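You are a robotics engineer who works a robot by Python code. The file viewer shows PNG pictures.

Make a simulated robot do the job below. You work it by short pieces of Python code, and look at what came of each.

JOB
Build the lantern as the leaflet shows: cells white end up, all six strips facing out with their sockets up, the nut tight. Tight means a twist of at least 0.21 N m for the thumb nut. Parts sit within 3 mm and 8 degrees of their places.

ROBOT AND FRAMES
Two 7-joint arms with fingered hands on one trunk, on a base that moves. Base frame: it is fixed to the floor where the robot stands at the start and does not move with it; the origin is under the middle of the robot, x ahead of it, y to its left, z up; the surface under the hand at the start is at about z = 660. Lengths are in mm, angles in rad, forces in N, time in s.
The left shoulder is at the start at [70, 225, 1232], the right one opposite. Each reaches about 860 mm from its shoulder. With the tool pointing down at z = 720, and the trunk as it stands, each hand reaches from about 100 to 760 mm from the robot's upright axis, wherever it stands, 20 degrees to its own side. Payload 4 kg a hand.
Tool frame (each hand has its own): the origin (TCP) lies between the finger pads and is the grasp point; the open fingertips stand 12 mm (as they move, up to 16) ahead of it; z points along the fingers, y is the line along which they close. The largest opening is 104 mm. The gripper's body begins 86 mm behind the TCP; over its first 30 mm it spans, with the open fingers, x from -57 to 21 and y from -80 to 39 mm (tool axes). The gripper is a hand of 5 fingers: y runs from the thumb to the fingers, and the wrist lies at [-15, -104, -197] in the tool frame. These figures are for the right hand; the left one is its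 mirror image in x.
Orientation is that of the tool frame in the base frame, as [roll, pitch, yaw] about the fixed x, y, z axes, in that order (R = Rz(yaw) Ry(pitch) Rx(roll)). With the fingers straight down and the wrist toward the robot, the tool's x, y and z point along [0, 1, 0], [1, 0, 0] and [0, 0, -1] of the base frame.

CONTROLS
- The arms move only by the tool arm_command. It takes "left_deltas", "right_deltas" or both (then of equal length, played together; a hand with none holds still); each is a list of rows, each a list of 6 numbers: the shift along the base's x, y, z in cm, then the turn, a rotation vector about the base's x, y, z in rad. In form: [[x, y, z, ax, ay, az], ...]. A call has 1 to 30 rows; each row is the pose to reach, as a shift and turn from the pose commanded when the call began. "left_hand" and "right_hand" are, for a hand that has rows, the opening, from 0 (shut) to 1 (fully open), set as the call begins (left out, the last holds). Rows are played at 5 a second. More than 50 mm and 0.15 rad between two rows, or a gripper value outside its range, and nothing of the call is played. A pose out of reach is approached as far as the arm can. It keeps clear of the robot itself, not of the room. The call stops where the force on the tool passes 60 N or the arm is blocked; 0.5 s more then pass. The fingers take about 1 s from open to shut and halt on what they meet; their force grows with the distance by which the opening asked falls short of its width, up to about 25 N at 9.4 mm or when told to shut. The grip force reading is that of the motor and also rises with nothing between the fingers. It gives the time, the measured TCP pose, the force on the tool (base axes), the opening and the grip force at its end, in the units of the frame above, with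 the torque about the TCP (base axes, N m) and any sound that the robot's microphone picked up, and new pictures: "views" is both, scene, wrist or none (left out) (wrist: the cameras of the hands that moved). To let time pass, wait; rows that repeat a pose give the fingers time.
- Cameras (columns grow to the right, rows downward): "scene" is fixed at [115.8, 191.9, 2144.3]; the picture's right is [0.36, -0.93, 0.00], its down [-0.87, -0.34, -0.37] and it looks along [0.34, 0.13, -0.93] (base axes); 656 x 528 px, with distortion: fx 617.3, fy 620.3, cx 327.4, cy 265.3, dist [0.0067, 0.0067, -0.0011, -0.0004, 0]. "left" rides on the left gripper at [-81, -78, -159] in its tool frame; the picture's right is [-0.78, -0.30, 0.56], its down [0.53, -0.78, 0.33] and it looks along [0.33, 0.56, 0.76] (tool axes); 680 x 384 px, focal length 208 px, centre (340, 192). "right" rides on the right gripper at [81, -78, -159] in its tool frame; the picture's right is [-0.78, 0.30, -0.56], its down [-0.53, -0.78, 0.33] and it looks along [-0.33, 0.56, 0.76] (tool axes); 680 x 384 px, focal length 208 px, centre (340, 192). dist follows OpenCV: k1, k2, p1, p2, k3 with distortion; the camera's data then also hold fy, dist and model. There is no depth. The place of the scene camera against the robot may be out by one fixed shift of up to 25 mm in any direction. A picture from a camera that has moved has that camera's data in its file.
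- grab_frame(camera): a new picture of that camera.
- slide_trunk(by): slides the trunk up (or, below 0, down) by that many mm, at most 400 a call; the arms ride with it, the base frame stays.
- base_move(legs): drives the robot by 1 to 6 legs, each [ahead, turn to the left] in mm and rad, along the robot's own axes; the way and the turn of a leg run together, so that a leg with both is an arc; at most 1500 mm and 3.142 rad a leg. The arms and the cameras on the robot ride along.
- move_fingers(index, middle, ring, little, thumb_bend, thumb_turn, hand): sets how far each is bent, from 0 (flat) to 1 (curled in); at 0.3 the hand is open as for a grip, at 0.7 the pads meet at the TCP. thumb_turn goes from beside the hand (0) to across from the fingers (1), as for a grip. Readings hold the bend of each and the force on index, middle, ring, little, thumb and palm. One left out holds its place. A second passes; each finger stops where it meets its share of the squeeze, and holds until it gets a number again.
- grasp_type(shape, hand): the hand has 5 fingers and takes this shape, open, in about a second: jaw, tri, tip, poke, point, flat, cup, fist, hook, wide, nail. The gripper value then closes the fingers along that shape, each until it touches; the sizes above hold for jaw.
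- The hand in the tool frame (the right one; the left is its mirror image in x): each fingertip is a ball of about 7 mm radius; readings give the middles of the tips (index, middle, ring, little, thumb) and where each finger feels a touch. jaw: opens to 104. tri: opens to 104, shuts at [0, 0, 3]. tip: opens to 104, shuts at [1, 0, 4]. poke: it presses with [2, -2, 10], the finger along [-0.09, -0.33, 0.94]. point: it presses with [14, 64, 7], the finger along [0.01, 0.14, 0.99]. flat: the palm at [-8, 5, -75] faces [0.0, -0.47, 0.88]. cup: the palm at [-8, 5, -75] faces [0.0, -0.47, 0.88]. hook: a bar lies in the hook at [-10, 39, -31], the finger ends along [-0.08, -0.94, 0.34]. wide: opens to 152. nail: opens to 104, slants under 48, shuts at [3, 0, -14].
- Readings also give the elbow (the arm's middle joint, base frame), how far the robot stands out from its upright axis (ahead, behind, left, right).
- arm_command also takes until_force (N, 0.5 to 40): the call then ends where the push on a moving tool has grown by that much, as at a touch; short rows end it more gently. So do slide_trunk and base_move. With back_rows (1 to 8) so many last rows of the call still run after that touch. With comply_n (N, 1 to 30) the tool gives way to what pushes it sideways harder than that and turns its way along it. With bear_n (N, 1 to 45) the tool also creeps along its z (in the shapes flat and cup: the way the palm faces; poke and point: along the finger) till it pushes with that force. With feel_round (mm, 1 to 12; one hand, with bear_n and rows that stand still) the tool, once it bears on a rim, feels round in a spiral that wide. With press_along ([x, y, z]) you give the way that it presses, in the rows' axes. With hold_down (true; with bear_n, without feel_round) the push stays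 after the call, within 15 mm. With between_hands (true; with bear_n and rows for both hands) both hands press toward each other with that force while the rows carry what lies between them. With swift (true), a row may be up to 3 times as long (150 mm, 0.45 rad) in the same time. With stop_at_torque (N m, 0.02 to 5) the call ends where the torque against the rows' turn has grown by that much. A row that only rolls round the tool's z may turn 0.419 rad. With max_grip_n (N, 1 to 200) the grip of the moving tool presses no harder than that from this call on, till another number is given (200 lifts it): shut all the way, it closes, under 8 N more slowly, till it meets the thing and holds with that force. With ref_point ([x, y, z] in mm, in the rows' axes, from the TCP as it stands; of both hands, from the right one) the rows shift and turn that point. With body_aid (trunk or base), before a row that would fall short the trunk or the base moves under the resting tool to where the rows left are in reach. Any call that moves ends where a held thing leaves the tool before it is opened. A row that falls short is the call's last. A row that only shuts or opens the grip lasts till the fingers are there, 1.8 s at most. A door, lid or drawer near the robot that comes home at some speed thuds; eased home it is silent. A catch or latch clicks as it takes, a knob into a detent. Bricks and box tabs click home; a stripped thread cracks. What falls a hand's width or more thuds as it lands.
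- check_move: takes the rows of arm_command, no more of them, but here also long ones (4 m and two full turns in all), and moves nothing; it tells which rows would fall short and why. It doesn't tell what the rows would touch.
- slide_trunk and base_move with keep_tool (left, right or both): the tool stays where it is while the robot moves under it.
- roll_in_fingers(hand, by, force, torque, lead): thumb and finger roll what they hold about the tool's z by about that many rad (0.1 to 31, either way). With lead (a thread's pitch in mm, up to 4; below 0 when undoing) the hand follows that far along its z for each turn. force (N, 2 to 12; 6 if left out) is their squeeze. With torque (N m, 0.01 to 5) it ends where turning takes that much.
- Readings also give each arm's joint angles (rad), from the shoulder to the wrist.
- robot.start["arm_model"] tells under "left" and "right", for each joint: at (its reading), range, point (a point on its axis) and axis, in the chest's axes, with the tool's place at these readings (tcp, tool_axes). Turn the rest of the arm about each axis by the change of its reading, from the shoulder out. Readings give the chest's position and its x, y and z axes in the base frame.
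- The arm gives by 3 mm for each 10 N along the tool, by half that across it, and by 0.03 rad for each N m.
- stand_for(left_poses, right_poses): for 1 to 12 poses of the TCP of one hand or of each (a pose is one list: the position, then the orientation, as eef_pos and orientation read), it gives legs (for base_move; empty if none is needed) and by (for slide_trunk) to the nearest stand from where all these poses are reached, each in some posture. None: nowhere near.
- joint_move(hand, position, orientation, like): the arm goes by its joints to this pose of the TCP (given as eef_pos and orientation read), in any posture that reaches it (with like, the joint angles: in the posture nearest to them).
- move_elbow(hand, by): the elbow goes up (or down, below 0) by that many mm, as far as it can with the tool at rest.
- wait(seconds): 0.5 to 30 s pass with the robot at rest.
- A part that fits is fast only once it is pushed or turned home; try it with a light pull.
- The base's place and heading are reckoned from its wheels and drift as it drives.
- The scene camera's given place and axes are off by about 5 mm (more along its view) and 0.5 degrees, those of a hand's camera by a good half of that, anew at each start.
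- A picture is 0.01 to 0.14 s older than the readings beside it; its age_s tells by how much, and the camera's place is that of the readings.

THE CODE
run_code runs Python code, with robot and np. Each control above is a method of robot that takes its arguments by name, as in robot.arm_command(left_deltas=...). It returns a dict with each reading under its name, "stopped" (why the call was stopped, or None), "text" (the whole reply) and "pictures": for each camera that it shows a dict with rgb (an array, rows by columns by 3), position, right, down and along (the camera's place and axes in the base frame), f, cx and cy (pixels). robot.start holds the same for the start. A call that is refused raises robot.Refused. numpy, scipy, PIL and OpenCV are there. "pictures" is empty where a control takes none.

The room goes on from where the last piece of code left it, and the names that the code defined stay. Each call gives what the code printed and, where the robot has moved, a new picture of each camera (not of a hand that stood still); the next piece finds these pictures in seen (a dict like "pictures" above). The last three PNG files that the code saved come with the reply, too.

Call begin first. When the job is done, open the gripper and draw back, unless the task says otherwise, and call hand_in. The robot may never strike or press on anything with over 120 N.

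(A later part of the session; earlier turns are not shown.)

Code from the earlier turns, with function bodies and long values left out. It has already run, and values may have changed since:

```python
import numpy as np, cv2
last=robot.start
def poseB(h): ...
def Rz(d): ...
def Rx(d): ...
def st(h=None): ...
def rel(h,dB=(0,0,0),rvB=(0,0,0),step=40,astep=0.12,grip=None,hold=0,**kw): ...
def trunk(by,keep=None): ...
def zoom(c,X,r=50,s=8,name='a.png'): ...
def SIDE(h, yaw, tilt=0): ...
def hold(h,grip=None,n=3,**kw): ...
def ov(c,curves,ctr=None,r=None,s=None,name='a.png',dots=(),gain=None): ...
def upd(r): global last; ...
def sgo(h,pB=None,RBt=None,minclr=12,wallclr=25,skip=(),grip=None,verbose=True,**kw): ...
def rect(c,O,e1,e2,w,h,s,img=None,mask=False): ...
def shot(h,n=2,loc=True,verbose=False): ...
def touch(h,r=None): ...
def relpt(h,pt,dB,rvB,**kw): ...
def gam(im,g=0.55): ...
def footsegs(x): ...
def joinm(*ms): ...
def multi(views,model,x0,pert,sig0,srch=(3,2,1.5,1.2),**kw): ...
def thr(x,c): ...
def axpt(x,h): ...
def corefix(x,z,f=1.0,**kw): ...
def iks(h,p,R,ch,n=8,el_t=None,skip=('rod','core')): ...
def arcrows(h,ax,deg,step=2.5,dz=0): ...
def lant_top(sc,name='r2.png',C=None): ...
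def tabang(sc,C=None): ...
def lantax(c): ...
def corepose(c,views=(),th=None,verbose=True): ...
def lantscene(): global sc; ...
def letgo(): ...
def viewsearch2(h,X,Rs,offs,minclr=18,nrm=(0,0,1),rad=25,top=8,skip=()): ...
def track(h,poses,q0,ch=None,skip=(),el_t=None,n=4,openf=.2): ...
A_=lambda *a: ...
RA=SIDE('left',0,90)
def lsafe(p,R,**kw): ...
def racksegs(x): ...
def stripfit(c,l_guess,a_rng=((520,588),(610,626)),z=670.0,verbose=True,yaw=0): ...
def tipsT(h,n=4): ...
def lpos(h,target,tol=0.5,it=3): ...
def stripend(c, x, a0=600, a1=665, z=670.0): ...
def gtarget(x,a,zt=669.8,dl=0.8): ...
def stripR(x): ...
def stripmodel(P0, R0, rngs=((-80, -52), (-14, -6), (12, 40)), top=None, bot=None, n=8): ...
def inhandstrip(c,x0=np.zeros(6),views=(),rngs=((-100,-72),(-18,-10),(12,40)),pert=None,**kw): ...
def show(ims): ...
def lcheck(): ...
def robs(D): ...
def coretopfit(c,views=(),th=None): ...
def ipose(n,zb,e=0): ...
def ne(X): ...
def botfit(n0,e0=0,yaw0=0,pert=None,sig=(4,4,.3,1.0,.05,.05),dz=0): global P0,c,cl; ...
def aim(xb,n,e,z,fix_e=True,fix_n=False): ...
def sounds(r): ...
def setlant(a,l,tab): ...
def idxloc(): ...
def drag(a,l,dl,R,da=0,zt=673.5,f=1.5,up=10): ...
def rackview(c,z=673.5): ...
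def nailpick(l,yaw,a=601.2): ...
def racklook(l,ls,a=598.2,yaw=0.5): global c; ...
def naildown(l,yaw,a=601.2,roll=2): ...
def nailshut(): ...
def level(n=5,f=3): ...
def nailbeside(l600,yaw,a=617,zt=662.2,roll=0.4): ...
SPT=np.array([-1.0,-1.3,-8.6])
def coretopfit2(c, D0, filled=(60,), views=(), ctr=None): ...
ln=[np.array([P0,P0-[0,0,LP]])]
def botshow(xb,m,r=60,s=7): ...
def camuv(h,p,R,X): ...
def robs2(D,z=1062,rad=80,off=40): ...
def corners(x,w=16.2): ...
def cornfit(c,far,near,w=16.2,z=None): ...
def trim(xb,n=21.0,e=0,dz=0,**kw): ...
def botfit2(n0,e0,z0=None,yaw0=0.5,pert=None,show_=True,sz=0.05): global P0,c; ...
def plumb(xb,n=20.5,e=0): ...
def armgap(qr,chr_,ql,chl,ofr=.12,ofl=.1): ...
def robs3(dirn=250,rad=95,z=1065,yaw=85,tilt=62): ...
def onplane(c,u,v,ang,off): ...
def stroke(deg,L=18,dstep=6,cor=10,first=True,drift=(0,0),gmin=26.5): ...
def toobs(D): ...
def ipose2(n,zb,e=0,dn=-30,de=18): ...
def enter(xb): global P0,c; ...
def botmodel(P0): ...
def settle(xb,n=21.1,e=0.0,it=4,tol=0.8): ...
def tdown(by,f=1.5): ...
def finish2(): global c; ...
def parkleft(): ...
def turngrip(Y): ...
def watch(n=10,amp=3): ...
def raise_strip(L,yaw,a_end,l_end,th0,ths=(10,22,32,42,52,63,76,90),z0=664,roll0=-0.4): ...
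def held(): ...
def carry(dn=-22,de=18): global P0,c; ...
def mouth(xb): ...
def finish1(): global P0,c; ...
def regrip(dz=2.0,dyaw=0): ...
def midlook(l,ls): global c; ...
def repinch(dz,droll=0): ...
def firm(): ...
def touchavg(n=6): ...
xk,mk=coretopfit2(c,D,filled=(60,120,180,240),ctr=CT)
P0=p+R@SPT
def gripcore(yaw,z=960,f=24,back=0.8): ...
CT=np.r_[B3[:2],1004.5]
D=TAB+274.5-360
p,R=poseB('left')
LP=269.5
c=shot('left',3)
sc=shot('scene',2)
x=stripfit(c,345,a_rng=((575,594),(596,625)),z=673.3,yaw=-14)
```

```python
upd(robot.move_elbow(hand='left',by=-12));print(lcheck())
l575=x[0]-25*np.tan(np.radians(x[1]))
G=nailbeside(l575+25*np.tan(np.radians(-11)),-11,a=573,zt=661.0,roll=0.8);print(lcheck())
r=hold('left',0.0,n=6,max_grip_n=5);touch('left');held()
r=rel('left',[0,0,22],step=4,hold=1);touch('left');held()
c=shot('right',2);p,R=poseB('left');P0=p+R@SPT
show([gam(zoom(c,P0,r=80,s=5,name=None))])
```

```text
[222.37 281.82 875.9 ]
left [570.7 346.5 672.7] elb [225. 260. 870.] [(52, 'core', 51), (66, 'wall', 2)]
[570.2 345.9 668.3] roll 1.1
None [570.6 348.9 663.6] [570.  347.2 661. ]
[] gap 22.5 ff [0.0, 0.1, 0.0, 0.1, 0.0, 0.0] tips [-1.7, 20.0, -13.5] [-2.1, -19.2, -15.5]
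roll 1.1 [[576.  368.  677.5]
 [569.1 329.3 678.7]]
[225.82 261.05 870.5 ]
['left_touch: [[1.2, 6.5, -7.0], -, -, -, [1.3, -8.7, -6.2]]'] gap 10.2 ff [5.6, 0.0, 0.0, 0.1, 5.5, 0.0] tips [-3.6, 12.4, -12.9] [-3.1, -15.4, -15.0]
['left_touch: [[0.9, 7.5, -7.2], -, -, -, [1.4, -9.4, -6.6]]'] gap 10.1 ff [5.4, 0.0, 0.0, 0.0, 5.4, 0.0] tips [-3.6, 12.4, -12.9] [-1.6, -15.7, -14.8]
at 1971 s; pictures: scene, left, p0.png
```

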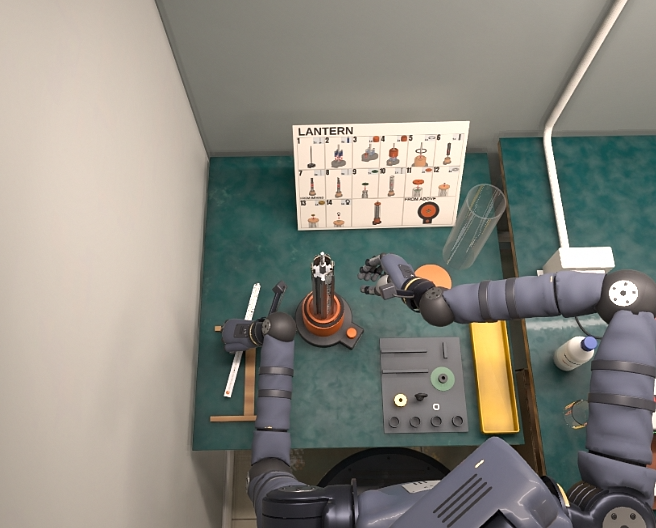

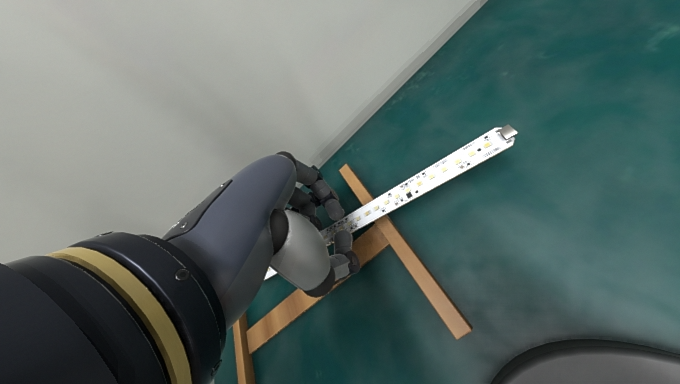

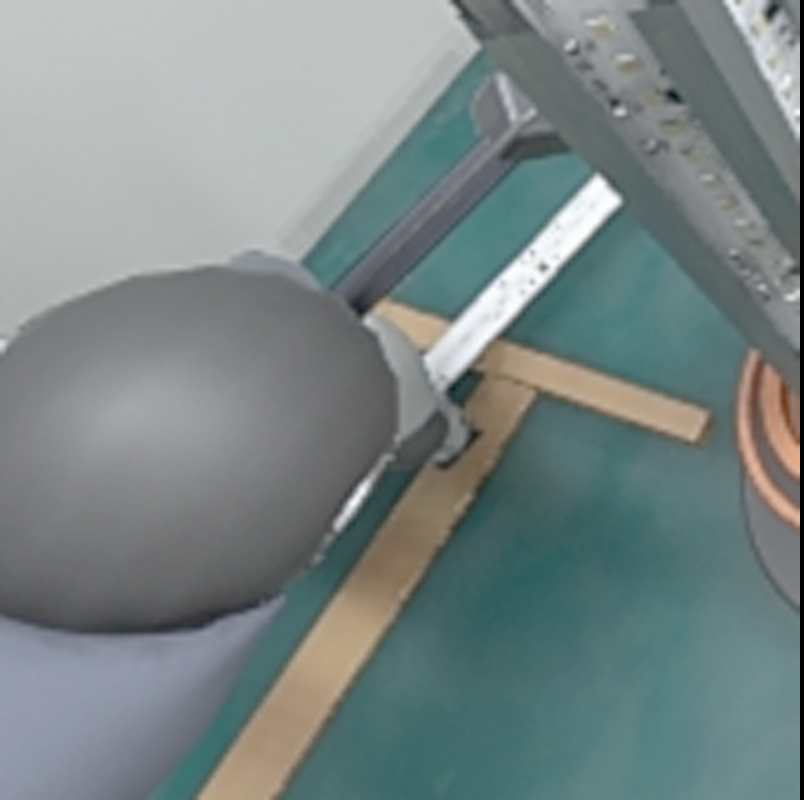

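```python
import inspect
st()
```

```text
left B [570.25 346.98 686.2 ] z [0.001, 0.02, -1.0] y [0.184, 0.983, 0.02] F [ 0.63 -0.04  0.1 ] T [0.01, -0.0, -0.05] gap 10.1 gf 5.2 ff [5.4, 0.0, 0.0, 0.0, 5.4, 0.0] elb [226.36 261.58 873.6 ] q [0.17, 0.22, -0.08, 1.52, -0.42, -1.58, 1.42]
right B [619.49  59.95 929.4 ] z [0.006, 0.574, -0.819] y [1.0, -0.004, 0.004] F [-0.85  0.03  0.  ] T [-0.01, -0.01, 0.02] gap 13.7 gf 0.1 ff [0.1, 0.1, 0.0, 0.0, 0.1, 0.0] elb [ 467.53 -326.82 1239.9 ] q [1.78, 0.25, -2.14, 1.82, 0.57, -0.68, 2.45]
at 1971 s; pictures: none, as the robot has not moved
```

```python
p,R=poseB('left');P0=p+R@SPT;print(P0.round(1),SPT)
r=relpt('left',P0,[0,0,0],np.radians([0,0,14]),astep=0.04,until_force=3);print(r['stopped']);touch('left')
p,R=poseB('left');P0=p+R@SPT
r=rel('left',[497-P0[0],360-P0[1],0],step=12,hold=1,until_force=3);print(r['stopped']);touch('left');st('left');lcheck()
c=shot('left',2);show([rackview(c)])
```

```text
[571.  345.3 694.8] [-1.  -1.3 -8.6]
None
['left_touch: [[1.3, 7.2, -6.5], -, -, -, [1.1, -9.0, -7.5]]'] gap 10.1 ff [5.4, 0.1, 0.1, 0.1, 5.4, 0.0] tips [-3.6, 12.4, -12.9] [-1.6, -15.7, -14.8]
None
['left_touch: [[1.3, 7.0, -6.8], -, -, -, [0.6, -8.5, -6.9]]'] gap 10.1 ff [5.4, 0.0, 0.0, 0.0, 5.4, 0.0] tips [-3.6, 12.4, -12.9] [-1.6, -15.7, -14.8]
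left B [496.05 362.2  687.4 ] z [0.0, 0.018, -1.0] y [-0.05, 0.999, 0.018] F [0.1 0.5 0.3] T [0.01, -0.02, 0.01] gap 10.1 gf 4.6 ff [5.4, 0.0, 0.0, 0.0, 5.4, 0.0] elb [178.   272.32 865.4 ] q [0.01, 0.26, -0.04, 1.69, -0.41, -1.74, 1.6]
at 1976 s; pictures: scene, left, p1.png
```

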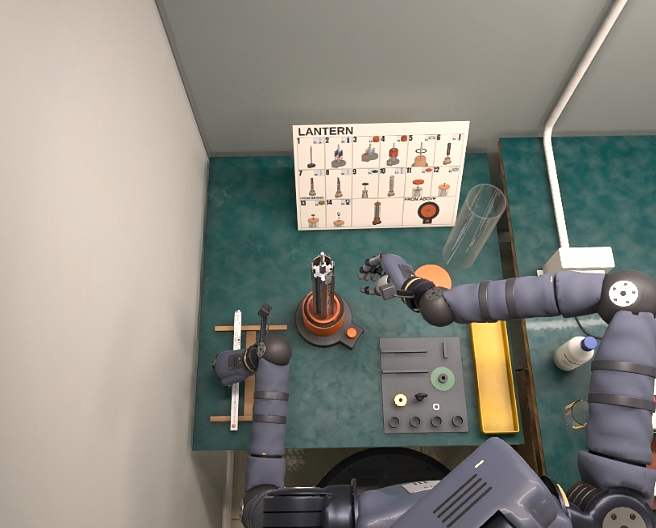

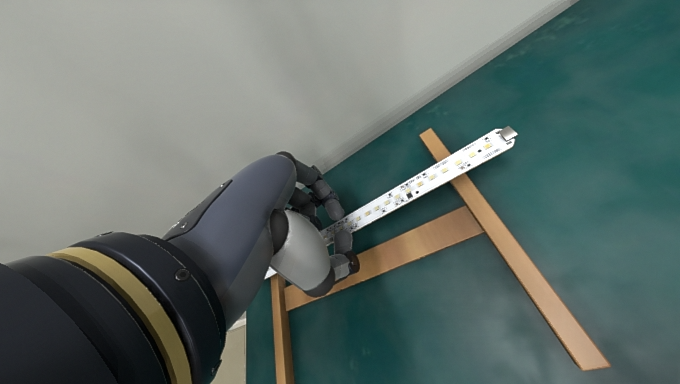

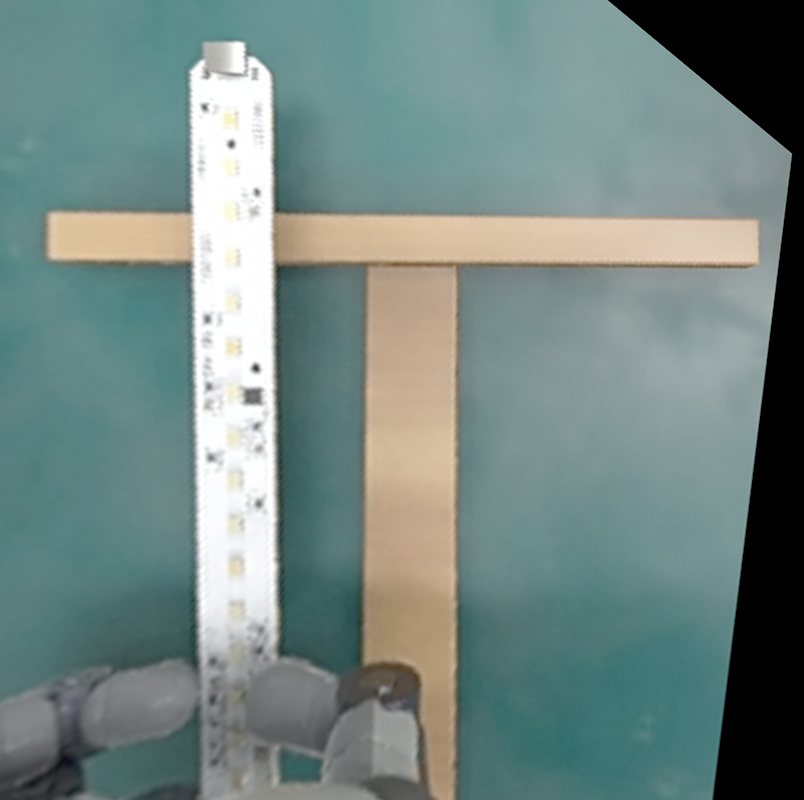

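```python
p,R=poseB('left')
r=rel('left',[0,0,668-p[2]],step=4,until_force=1.5,hold=1);print(r['stopped'],poseB('left')[0].round(1));touch('left')
p,R=poseB('left')
r=rel('left',[0,0,665-p[2]],step=1.5,until_force=1.2,hold=1);print(r['stopped'],poseB('left')[0].round(1));touch('left')
r=hold('left',0.22,n=4);sounds(r);touch('left')
r=rel('left',[0,0,25],step=8,until_force=3);print(r['stopped'])
o=racklook(374,[(360,0)],yaw=0);print(o)
```

```text
>> stopped in row 6 (left hand): the force on the tool changed by as much as was asked; the commanded pose now lies on the row's line, as far along as the tool got
stopped in row 6 (left hand): the force on the tool changed by as much as was asked; the commanded pose now lies on the row's line, as far along as the tool got [496.9 361.  666.3]
['left_touch: [[0.9, 6.3, -7.0], -, -, -, [0.8, -9.9, -6.3]]'] gap 9.1 ff [5.3, 0.0, 0.0, 0.0, 5.2, 0.1] tips [-3.8, 11.2, -12.9] [-3.1, -15.3, -13.9]
  >> stopped in row 2 (left hand): the force on the tool changed by as much as was asked; the commanded pose now lies on the row's line, as far along as the tool got
stopped in row 2 (left hand): the force on the tool changed by as much as was asked; the commanded pose now lies on the row's line, as far along as the tool got [496.9 361.1 666.2]
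['left_touch: [[1.3, 6.0, -6.8], -, -, -, [0.7, -9.1, -5.5]]'] gap 9.1 ff [5.2, 0.0, 0.0, 0.0, 5.3, 0.1] tips [-3.8, 11.2, -12.9] [-3.1, -15.3, -13.9]
[] gap 22.7 ff [0.0, 0.0, 0.0, 0.1, 0.0, 0.1] tips [-3.9, 19.2, -13.0] [-1.7, -19.7, -14.9]
None
left [601.3 372.8 688. ] elb [279. 268. 887.] [(37, 'wall', 2), (50, 'core', 65)]
strip [361.17   2.4   16.97] score 22
[array([361.17,   2.4 ,  16.97])]
at 1987 s; pictures: scene, left, p2.png
```

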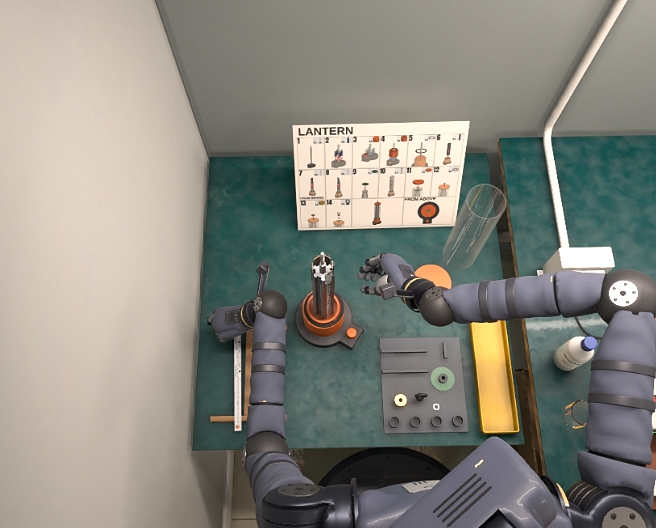

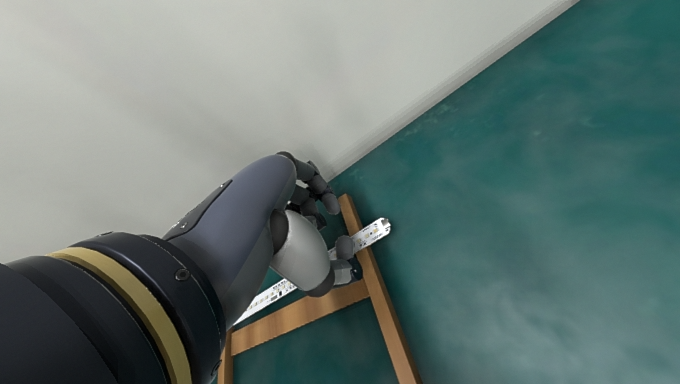

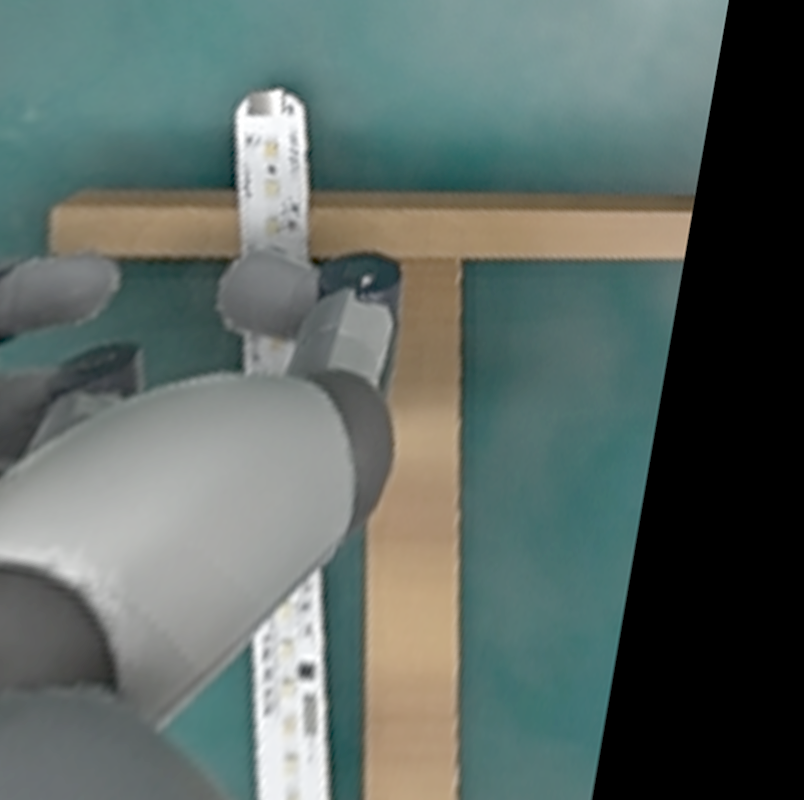

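```python
G=nailbeside(361.17,2.4+1,a=618,roll=0.6,zt=662.4)
r=hold('left',0.0,n=6,max_grip_n=5);touch('left');touchavg(4)
c=shot('left',2);show([rackview(c)])
```

```text
left [614.3 361.2 674.4] elb [294. 254. 891.] [(40, 'core', 65), (46, 'wall', 2)]
[616.4 362.9 669.6] roll 0.5
None [614.  361.6 662.5] [615.  361.9 662.4]
[] gap 22.7 ff [0.1, 0.0, 0.0, 0.1, 0.0, 0.0] tips [-3.9, 19.2, -13.0] [-1.7, -19.7, -14.9]
roll 0.5 [[616.8 380.9 675.7]
 [616.7 341.9 677.2]]
['left_touch: [[-2.9, 7.2, -8.8], -, -, -, [0.5, -9.0, -6.7]]'] gap 9.3 ff [6.3, 0.1, 0.1, 0.0, 5.3, 0.0] tips [-4.8, 10.8, -12.8] [-2.3, -14.2, -15.1]
[[-3.6  7.2 -8.9]
 [-0.9 -9.  -8. ]] 9.3 [6.4, 0.0, 0.0, 0.1, 5.3, 0.1]
at 1996 s; pictures: scene, left, p3.png
```

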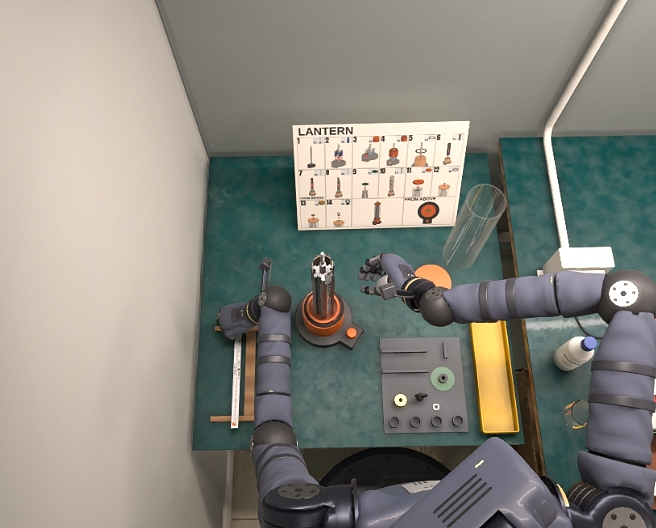

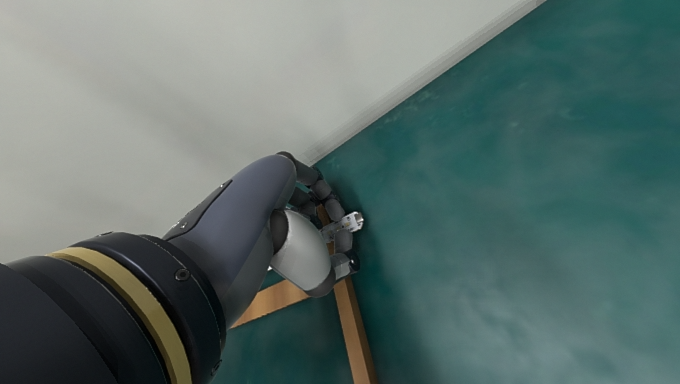

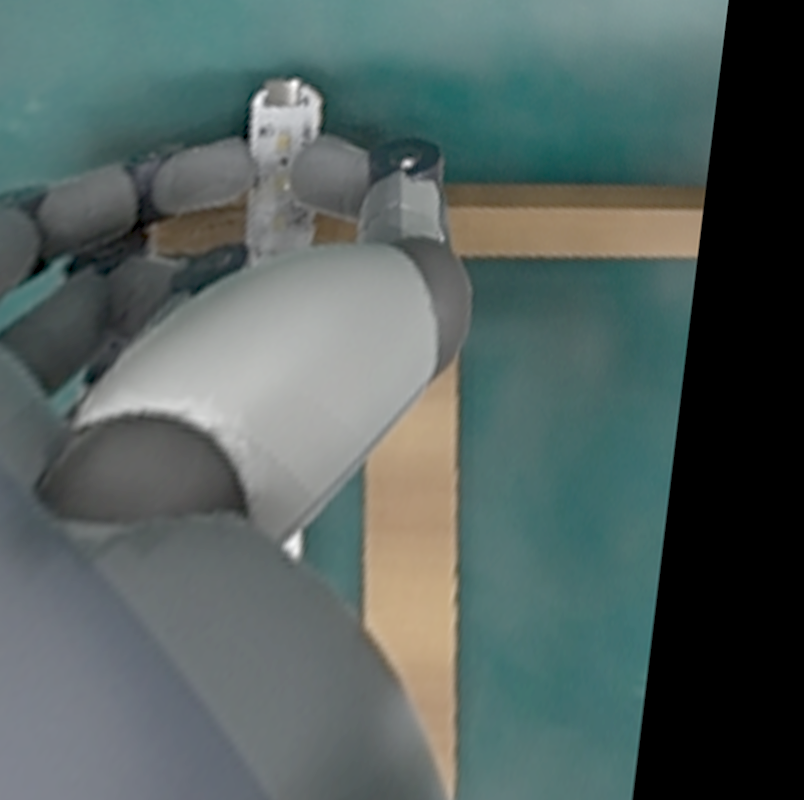

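```python
firm();T=touchavg()
c=shot('left',2);show([rackview(c)])
```

```text
['left_touch: [[-2.4, 5.7, -9.5], -, -, -, [-0.8, -8.8, -7.3]]'] gap 9.2 ff [7.7, 0.2, 0.0, 0.0, 4.4, 0.0] tips [-4.8, 10.8, -12.8] [-2.3, -14.2, -15.1]
['left_touch: [[-1.7, 6.3, -8.7], -, -, -, [0.6, -8.7, -8.2]]'] gap 8.6 ff [11.5, 0.0, 0.1, 0.0, 8.0, 0.1] tips [-2.6, 11.2, -12.9] [-2.3, -14.2, -15.1]
9.1
['left_touch: [[-1.2, 5.9, -9.1], -, -, -, [1.1, -9.2, -7.9]]'] gap 8.7 ff [12.1, 0.0, 0.0, 0.0, 8.7, 0.1] tips [-2.6, 11.2, -12.9] [-2.3, -14.2, -15.1]
[[-0.8  6.  -9. ]
 [ 1.3 -9.  -8. ]] 8.7 [12.3, 0.0, 0.0, 0.0, 8.6, 0.1]
at 2003 s; pictures: scene, left, p4.png
```

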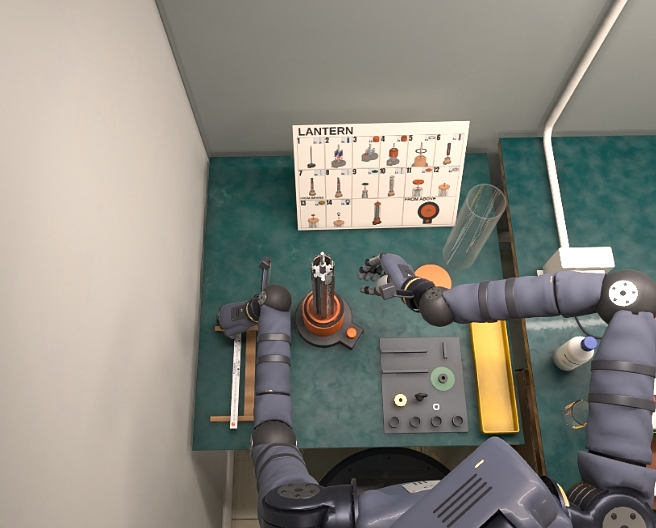

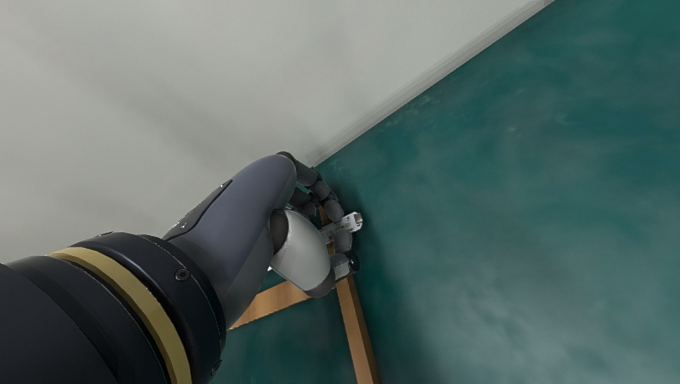

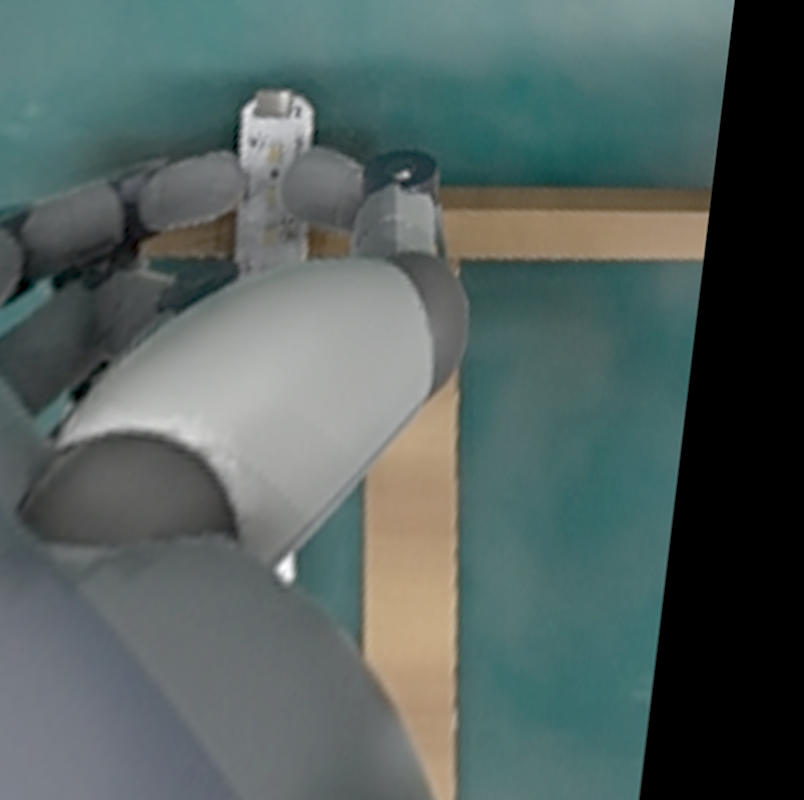

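```python
LP=266
raise_strip(LP,0,580,355,2,z0=666,roll0=-1.3)
touchavg(4);c=shot('left',2)
```

```text
10 [613. 359. 711.] elb [257. 264. 881.] 8.7 9.5 [12.8, 0.1, 0.0, 0.0, 8.4, 0.0] ['left_touch: [[-1.0, 5.8, -9.3], -, -, -, [0.9, -8.2, -7.8]]']
22 [611. 363. 764.] elb [220. 273. 871.] 8.7 9.4 [13.2, 0.0, 0.1, 0.0, 8.3, 0.0] ['left_touch: [[0.0, 5.7, -8.7], -, -, -, [0.9, -8.7, -8.2]]']
32 [608. 358. 798.] elb [196. 270. 867.] 8.7 8.5 [13.4, 0.0, 0.1, 0.1, 8.2, 0.0] ['left_touch: [[-1.1, 5.6, -9.2], -, -, -, [1.2, -8.7, -7.2]]']
42 [603. 360. 837.] elb [169. 276. 867.] 8.7 8.9 [13.6, 0.0, 0.0, 0.1, 8.4, 0.0] ['left_touch: [[-3.0, 7.1, -9.0], -, -, -, [0.5, -9.5, -8.0]]']
52 [602. 359. 870.] elb [151. 274. 864.] 8.7 8.7 [13.8, 0.0, 0.1, 0.1, 8.3, 0.0] ['left_touch: [[-1.4, 6.3, -9.5], -, -, -, [0.9, -8.8, -7.9]]']
63 [598. 358. 898.] elb [127. 263. 862.] 8.7 9.1 [13.9, 0.0, 0.0, 0.0, 8.4, 0.0] ['left_touch: [[-1.9, 7.4, -9.6], -, -, -, [1.1, -9.0, -8.5]]']
76 [595. 357. 924.] elb [102. 265. 863.] 8.7 9.3 [13.4, 0.0, 0.0, 0.1, 8.1, 0.0] ['left_touch: [[-2.0, 6.6, -8.7], -, -, -, [1.0, -8.8, -9.1]]']
90 [589. 357. 935.] elb [ 87. 247. 868.] 8.7 8.9 [13.4, 0.0, 0.0, 0.1, 8.1, 0.0] ['left_touch: [[-2.3, 6.9, -9.4], -, -, -, [1.3, -9.2, -7.7]]']
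[[-2.2  6.9 -9. ]
 [ 1.1 -9.  -8.2]] 8.7 [13.4, 0.1, 0.0, 0.0, 8.2, 0.1]
at 2017 s; pictures: scene, left
```

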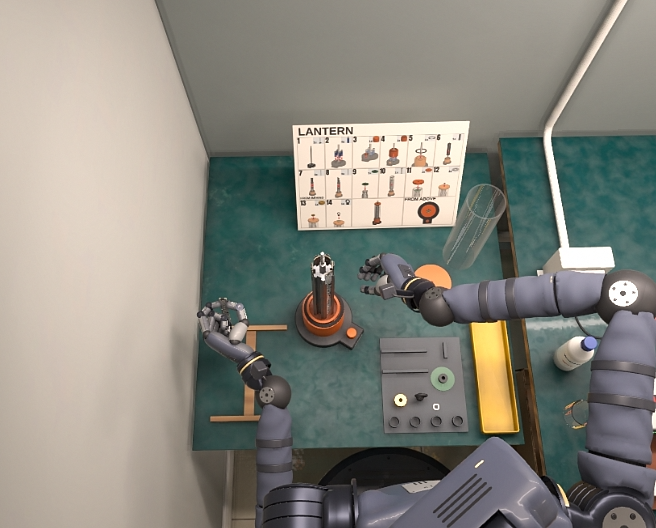

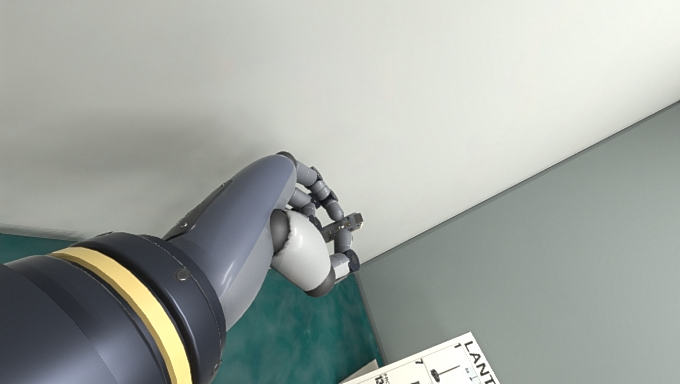

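```python
chest=last['chest position'][2];print(chest)
r=upd(robot.slide_trunk(by=float(1436-chest),until_force=15,keep_tool='right'));print(r['stopped'],r['chest position']);held();touch('left')
sgo('right',*robs2(D),minclr=15,step=25,astep=0.1,until_force=4)
c=shot('right',3); xk,mk=coretopfit2(c,D,filled=(60,120,180,240,300),ctr=CT);print(xk)
```

```text
1184.6
  >> heard: thud
  >> stopped: the held thing left the tool; the commanded pose is now the measured one
the held thing left the tool; the commanded pose is now the measured one [89.0, 0.1, 1310.6]
Traceback (most recent call last):
  File "code376", line 2, in <module>
    r=upd(robot.slide_trunk(by=float(1436-chest),until_force=15,keep_tool='right'));print(r['stopped'],r['chest position']);held();touch('left')
                                                                                                                            ~~~~^^
  File "code321", line 2, in held
    if last['left_finger forces'][0]<1.5:raise Unsafe('lost')
                                         ^^^^^^^^^^^^^^^^^^^^
Unsafe: lost
at 2026 s; pictures: scene, left
```

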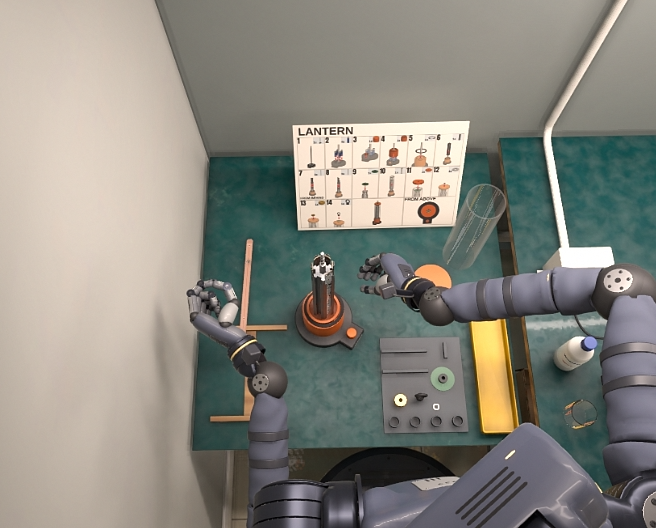

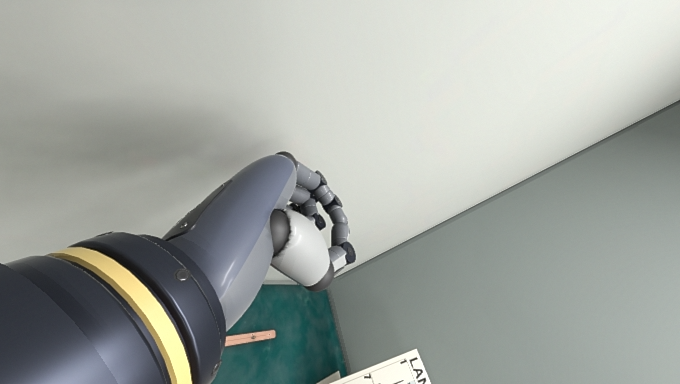

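```python
st('left');touch('left')
cs=shot('scene',3)
show([gam(rect(cs,A_(920,460,665),A_(0,-1,0),A_(-1,0,0),260,580,1.6))])
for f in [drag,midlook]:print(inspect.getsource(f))
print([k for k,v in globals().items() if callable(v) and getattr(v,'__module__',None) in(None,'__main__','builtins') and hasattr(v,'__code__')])
```

```text
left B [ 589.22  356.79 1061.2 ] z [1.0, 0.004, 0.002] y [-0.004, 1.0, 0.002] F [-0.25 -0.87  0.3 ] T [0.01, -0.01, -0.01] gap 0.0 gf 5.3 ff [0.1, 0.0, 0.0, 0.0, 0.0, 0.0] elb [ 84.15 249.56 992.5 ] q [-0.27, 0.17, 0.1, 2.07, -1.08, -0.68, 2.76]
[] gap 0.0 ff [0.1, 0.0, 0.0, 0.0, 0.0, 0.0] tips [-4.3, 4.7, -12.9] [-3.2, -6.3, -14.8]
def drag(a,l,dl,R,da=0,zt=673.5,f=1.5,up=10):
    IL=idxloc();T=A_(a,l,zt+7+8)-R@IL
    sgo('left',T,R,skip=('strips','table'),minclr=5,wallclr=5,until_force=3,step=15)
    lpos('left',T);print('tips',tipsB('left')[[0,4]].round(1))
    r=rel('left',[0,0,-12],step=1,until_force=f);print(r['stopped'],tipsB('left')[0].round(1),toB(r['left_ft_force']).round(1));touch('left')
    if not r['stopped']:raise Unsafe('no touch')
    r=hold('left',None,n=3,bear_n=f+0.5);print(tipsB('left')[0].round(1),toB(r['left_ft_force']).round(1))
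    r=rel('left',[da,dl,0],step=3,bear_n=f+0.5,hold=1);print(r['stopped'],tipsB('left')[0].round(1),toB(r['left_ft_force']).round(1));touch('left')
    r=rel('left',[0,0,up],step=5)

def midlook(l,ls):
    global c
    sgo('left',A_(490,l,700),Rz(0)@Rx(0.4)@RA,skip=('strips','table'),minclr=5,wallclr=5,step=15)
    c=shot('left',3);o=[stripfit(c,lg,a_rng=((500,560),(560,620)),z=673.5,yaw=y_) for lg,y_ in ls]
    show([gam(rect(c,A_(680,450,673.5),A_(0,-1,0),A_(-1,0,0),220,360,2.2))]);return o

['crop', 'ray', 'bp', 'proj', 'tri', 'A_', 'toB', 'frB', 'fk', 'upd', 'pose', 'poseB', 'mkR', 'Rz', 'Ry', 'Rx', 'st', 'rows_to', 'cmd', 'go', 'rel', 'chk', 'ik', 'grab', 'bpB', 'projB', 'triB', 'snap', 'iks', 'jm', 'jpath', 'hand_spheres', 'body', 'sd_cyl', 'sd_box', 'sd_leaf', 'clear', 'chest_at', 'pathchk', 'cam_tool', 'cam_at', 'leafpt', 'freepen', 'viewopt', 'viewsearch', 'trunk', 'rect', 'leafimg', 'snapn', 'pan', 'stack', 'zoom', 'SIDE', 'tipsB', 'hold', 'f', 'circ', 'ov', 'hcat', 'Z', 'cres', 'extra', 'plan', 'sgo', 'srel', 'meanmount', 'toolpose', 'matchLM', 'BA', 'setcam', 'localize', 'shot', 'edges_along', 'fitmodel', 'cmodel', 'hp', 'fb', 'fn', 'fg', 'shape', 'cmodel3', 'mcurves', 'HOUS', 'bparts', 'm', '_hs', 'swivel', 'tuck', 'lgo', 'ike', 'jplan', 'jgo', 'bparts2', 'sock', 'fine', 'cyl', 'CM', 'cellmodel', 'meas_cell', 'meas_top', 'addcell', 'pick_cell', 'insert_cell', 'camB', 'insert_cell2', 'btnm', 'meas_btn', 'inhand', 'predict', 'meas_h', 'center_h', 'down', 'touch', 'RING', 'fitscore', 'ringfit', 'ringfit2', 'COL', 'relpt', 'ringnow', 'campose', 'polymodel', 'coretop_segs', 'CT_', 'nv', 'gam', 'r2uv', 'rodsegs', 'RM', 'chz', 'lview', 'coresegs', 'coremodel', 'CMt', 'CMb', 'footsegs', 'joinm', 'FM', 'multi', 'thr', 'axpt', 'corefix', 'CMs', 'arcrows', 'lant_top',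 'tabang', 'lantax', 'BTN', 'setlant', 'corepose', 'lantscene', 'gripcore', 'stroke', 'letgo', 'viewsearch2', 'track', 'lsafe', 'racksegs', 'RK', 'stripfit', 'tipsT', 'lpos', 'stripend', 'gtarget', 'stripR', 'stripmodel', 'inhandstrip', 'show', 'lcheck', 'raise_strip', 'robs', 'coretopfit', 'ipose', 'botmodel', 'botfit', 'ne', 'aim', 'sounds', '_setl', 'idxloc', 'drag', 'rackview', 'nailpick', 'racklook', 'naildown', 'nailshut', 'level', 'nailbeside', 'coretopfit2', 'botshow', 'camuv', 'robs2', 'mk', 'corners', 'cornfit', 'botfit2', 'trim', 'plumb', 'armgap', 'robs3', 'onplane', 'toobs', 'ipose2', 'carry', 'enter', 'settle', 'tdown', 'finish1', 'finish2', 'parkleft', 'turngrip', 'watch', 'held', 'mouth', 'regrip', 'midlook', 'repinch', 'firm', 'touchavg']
at 2026 s; pictures: p5.png
```

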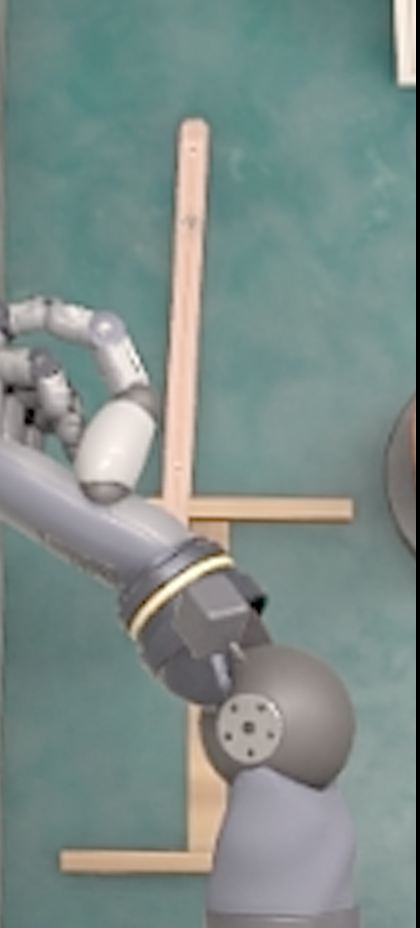

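```python
import linecache
ks=sorted([k for k in linecache.cache if k.startswith('code')],key=lambda s:int(s[4:]))
print(len(ks),ks[:3],ks[-3:])
src={int(k[4:]):''.join(linecache.cache[k][2]) for k in ks}
hit=[k for k in src if k>290 and "'tip'" in src[k] and 'left' in src[k]];print(hit)
for k in range(326,346):
    if k in src:print('#---',k);print(src[k][:900])
```

```text
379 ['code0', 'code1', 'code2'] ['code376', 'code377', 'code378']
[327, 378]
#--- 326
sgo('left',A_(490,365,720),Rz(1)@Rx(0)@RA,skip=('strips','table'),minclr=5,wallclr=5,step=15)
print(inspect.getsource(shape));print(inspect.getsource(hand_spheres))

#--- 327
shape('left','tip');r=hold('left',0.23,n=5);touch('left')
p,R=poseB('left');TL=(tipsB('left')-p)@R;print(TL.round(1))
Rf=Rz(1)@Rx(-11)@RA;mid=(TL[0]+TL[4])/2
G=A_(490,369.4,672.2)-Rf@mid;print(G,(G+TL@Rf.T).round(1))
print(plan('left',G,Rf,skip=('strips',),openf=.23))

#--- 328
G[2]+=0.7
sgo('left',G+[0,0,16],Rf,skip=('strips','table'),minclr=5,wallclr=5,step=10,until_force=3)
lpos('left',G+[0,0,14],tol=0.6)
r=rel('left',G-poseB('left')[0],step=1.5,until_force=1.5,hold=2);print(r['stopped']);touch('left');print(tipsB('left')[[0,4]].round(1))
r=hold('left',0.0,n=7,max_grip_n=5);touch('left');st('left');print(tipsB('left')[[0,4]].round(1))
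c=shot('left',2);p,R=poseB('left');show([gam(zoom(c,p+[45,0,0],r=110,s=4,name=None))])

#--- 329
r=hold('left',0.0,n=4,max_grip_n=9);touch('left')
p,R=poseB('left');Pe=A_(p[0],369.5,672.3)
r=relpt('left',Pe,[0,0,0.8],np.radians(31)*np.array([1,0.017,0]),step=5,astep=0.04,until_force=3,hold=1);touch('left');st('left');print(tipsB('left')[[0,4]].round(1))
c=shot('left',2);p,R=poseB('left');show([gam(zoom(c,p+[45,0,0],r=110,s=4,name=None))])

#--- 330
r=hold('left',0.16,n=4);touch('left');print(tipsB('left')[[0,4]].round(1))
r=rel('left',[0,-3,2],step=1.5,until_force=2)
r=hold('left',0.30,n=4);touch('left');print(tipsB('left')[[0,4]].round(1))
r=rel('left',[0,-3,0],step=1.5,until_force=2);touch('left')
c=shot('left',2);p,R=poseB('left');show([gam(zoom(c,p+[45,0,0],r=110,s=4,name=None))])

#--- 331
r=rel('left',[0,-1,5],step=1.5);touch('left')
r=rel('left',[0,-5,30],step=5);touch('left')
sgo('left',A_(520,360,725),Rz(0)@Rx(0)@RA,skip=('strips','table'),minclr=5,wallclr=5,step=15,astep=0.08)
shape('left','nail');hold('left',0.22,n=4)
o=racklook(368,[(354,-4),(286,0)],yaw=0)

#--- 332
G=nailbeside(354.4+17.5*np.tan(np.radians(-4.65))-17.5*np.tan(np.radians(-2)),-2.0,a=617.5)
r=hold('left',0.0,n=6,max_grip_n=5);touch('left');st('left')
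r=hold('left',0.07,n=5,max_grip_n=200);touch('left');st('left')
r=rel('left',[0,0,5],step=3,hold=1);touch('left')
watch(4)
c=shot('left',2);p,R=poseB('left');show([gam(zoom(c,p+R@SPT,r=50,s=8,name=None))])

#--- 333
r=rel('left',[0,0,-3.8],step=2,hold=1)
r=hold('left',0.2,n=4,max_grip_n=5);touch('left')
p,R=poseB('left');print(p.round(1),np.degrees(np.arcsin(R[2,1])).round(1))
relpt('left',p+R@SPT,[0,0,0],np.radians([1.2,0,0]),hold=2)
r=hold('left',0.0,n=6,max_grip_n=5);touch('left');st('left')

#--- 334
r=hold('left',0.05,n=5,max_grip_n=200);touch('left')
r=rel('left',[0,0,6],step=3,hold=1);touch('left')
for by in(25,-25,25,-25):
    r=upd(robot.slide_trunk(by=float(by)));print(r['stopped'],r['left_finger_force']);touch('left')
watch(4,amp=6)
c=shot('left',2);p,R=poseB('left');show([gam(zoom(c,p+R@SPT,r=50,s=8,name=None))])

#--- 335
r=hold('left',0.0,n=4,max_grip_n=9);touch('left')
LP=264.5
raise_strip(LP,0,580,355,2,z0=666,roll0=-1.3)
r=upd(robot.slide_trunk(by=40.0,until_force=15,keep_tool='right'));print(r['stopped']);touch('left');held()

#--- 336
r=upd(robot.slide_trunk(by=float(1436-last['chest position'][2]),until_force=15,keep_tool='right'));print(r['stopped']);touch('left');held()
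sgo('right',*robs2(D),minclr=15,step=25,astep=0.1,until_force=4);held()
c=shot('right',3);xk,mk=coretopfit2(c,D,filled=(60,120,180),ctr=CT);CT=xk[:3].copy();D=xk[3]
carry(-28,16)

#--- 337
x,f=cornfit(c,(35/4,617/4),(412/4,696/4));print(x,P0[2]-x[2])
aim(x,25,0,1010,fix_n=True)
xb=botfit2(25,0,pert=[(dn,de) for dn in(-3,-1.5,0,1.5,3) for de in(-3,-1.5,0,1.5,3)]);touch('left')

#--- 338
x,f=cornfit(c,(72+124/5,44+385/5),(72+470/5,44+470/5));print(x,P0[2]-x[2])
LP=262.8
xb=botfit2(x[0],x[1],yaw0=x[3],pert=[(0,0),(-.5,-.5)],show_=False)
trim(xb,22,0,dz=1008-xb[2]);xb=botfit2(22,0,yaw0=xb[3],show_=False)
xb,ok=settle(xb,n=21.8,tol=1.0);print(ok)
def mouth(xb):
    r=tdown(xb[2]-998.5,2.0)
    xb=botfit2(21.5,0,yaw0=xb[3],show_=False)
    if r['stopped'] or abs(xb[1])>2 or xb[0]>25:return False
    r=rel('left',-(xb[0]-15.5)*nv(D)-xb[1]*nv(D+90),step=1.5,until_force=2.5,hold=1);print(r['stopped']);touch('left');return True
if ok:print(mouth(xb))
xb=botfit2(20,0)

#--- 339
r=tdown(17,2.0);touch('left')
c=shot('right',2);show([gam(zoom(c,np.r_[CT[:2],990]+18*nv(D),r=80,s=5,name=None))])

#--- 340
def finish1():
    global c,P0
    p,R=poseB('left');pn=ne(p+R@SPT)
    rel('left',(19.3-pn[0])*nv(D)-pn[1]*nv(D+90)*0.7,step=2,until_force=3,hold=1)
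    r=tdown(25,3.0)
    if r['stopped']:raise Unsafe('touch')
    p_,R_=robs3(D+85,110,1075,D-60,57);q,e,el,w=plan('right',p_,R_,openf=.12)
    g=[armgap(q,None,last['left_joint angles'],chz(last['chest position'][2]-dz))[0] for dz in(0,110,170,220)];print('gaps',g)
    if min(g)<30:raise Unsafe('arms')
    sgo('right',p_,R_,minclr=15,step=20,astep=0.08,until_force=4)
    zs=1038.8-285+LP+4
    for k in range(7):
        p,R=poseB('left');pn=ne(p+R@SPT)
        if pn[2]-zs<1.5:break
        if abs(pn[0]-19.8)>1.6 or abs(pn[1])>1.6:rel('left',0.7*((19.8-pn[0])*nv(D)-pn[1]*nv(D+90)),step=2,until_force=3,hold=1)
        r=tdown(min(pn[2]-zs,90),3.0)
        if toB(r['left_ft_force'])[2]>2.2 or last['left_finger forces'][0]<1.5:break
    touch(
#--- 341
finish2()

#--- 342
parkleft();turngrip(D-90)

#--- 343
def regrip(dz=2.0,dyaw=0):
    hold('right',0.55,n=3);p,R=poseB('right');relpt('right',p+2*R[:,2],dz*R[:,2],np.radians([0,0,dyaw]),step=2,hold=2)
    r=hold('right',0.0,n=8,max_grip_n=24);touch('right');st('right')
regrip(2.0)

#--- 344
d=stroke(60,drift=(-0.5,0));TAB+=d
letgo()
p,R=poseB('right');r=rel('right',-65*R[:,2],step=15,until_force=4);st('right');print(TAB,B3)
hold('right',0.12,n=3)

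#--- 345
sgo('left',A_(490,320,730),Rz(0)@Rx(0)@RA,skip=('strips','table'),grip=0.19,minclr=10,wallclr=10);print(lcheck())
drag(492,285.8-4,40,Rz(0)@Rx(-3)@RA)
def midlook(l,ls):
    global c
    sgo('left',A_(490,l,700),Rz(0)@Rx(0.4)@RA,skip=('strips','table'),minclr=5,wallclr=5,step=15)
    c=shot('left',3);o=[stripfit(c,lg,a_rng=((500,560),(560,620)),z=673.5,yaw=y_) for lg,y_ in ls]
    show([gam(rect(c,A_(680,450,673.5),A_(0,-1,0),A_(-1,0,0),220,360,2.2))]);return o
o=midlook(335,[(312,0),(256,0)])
at 2026 s; pictures: none, as the robot has not moved
```

```python
hold('left',0.22,n=3,max_grip_n=5)
trunk(1190-last['chest position'][2],'right')
sgo('left',A_(600,345,850),SIDE('left',-2,45),wallclr=15);print(lcheck())
sgo('left',A_(690,358,720),Rz(-2)@Rx(0.4)@RA,skip=('strips','table'),minclr=10,wallclr=10);print(lcheck())
c=shot('left',3);sc=shot('scene',2)
show([gam(rect(c,A_(880,450,667),A_(0,-1,0),A_(-1,0,0),220,360,2.4)),gam(rect(sc,A_(880,450,667),A_(0,-1,0),A_(-1,0,0),220,360,2.4))])
x=stripfit(c,350,a_rng=((700,730),(730,760)),z=667.5,yaw=-2.6)
```

```text
trunk None 1190.7
Traceback (most recent call last):
  File "code380", line 3, in <module>
    sgo('left',A_(600,345,850),SIDE('left',-2,45),wallclr=15);print(lcheck())
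    ~~~^^^^^^^^^^^^^^^^^^^^^^^^^^^^^^^^^^^^^^^^^^^^^^^^^^^^^^
  File "code51", line 16, in sgo
    q,e,el,w=plan(h,pB,RBt,skip=skip,openf=of)
             ~~~~^^^^^^^^^^^^^^^^^^^^^^^^^^^^^
  File "code51", line 10, in plan
    q,e,el,w=ik(h,p0+(pB-p0)*s,Rot.from_rotvec(rv*s).as_matrix()@R0,q,ch,margin=0.02);emax=max(emax,e)
             ~~^^^^^^^^^^^^^^^^^^^^^^^^^^^^^^^^^^^^^^^^^^^^^^^^^^^^^^^^^^^^^^^^^^^^^^
  File "code4", line 56, in ik
    ch=ch or chest();q0=np.array(last[h+'_joint angles'] if q0 is None else q0,float)
             ~~~~~^^
TypeError: 'float' object is not callable
at 2030 s; pictures: scene, left
```

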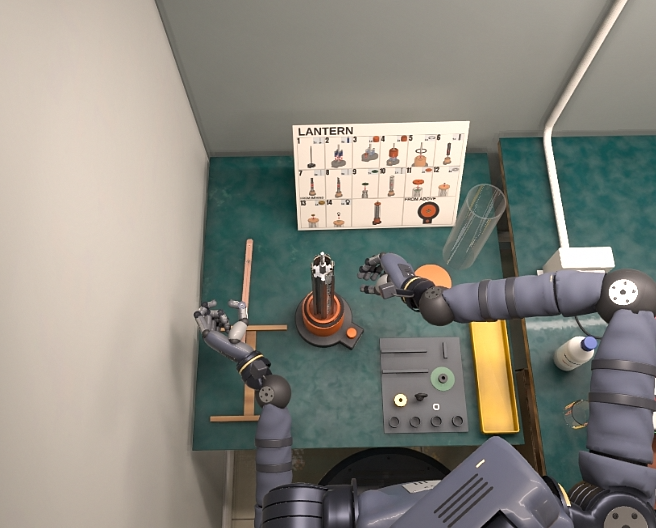

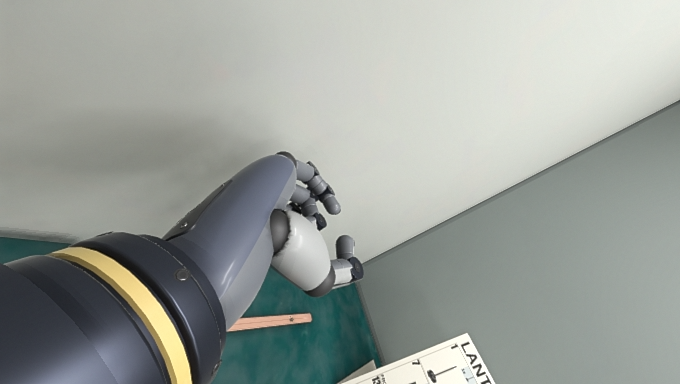

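```python
import re
for k in sorted(src):
    m_=re.search(r'^def chest\(.*?(?=^\S)',src[k]+'\nX',re.S|re.M)
    if m_:print(k,m_.group(0));cs_=m_.group(0)
exec(cs_)
sgo('left',A_(600,345,850),SIDE('left',-2,45),wallclr=15);print(lcheck())
sgo('left',A_(690,358,720),Rz(-2)@Rx(0.4)@RA,skip=('strips','table'),minclr=10,wallclr=10);print(lcheck())
c=shot('left',3);sc=shot('scene',2)
show([gam(rect(c,A_(880,450,667),A_(0,-1,0),A_(-1,0,0),220,360,2.4)),gam(rect(sc,A_(880,450,667),A_(0,-1,0),A_(-1,0,0),220,360,2.4))])
x=stripfit(c,350,a_rng=((700,730),(730,760)),z=667.5,yaw=-2.6)
```

```text
3 def chest(): return np.array(last['chest position']),np.array(last['chest axes']).T

left [598.  344.5 850.6] elb [156. 305. 878.] [(65, 'wall', 2), (93, 'core', 51)]
[155.98 304.97 878.1 ]
left [691.1 356.  720.5] elb [361. 259. 946.] [(36, 'core', 63), (53, 'wall', 2)]
[361.34 258.94 945.8 ]
strip [350.87  -3.16  17.02] score 37
at 2034 s; pictures: scene, left, p6.png
```

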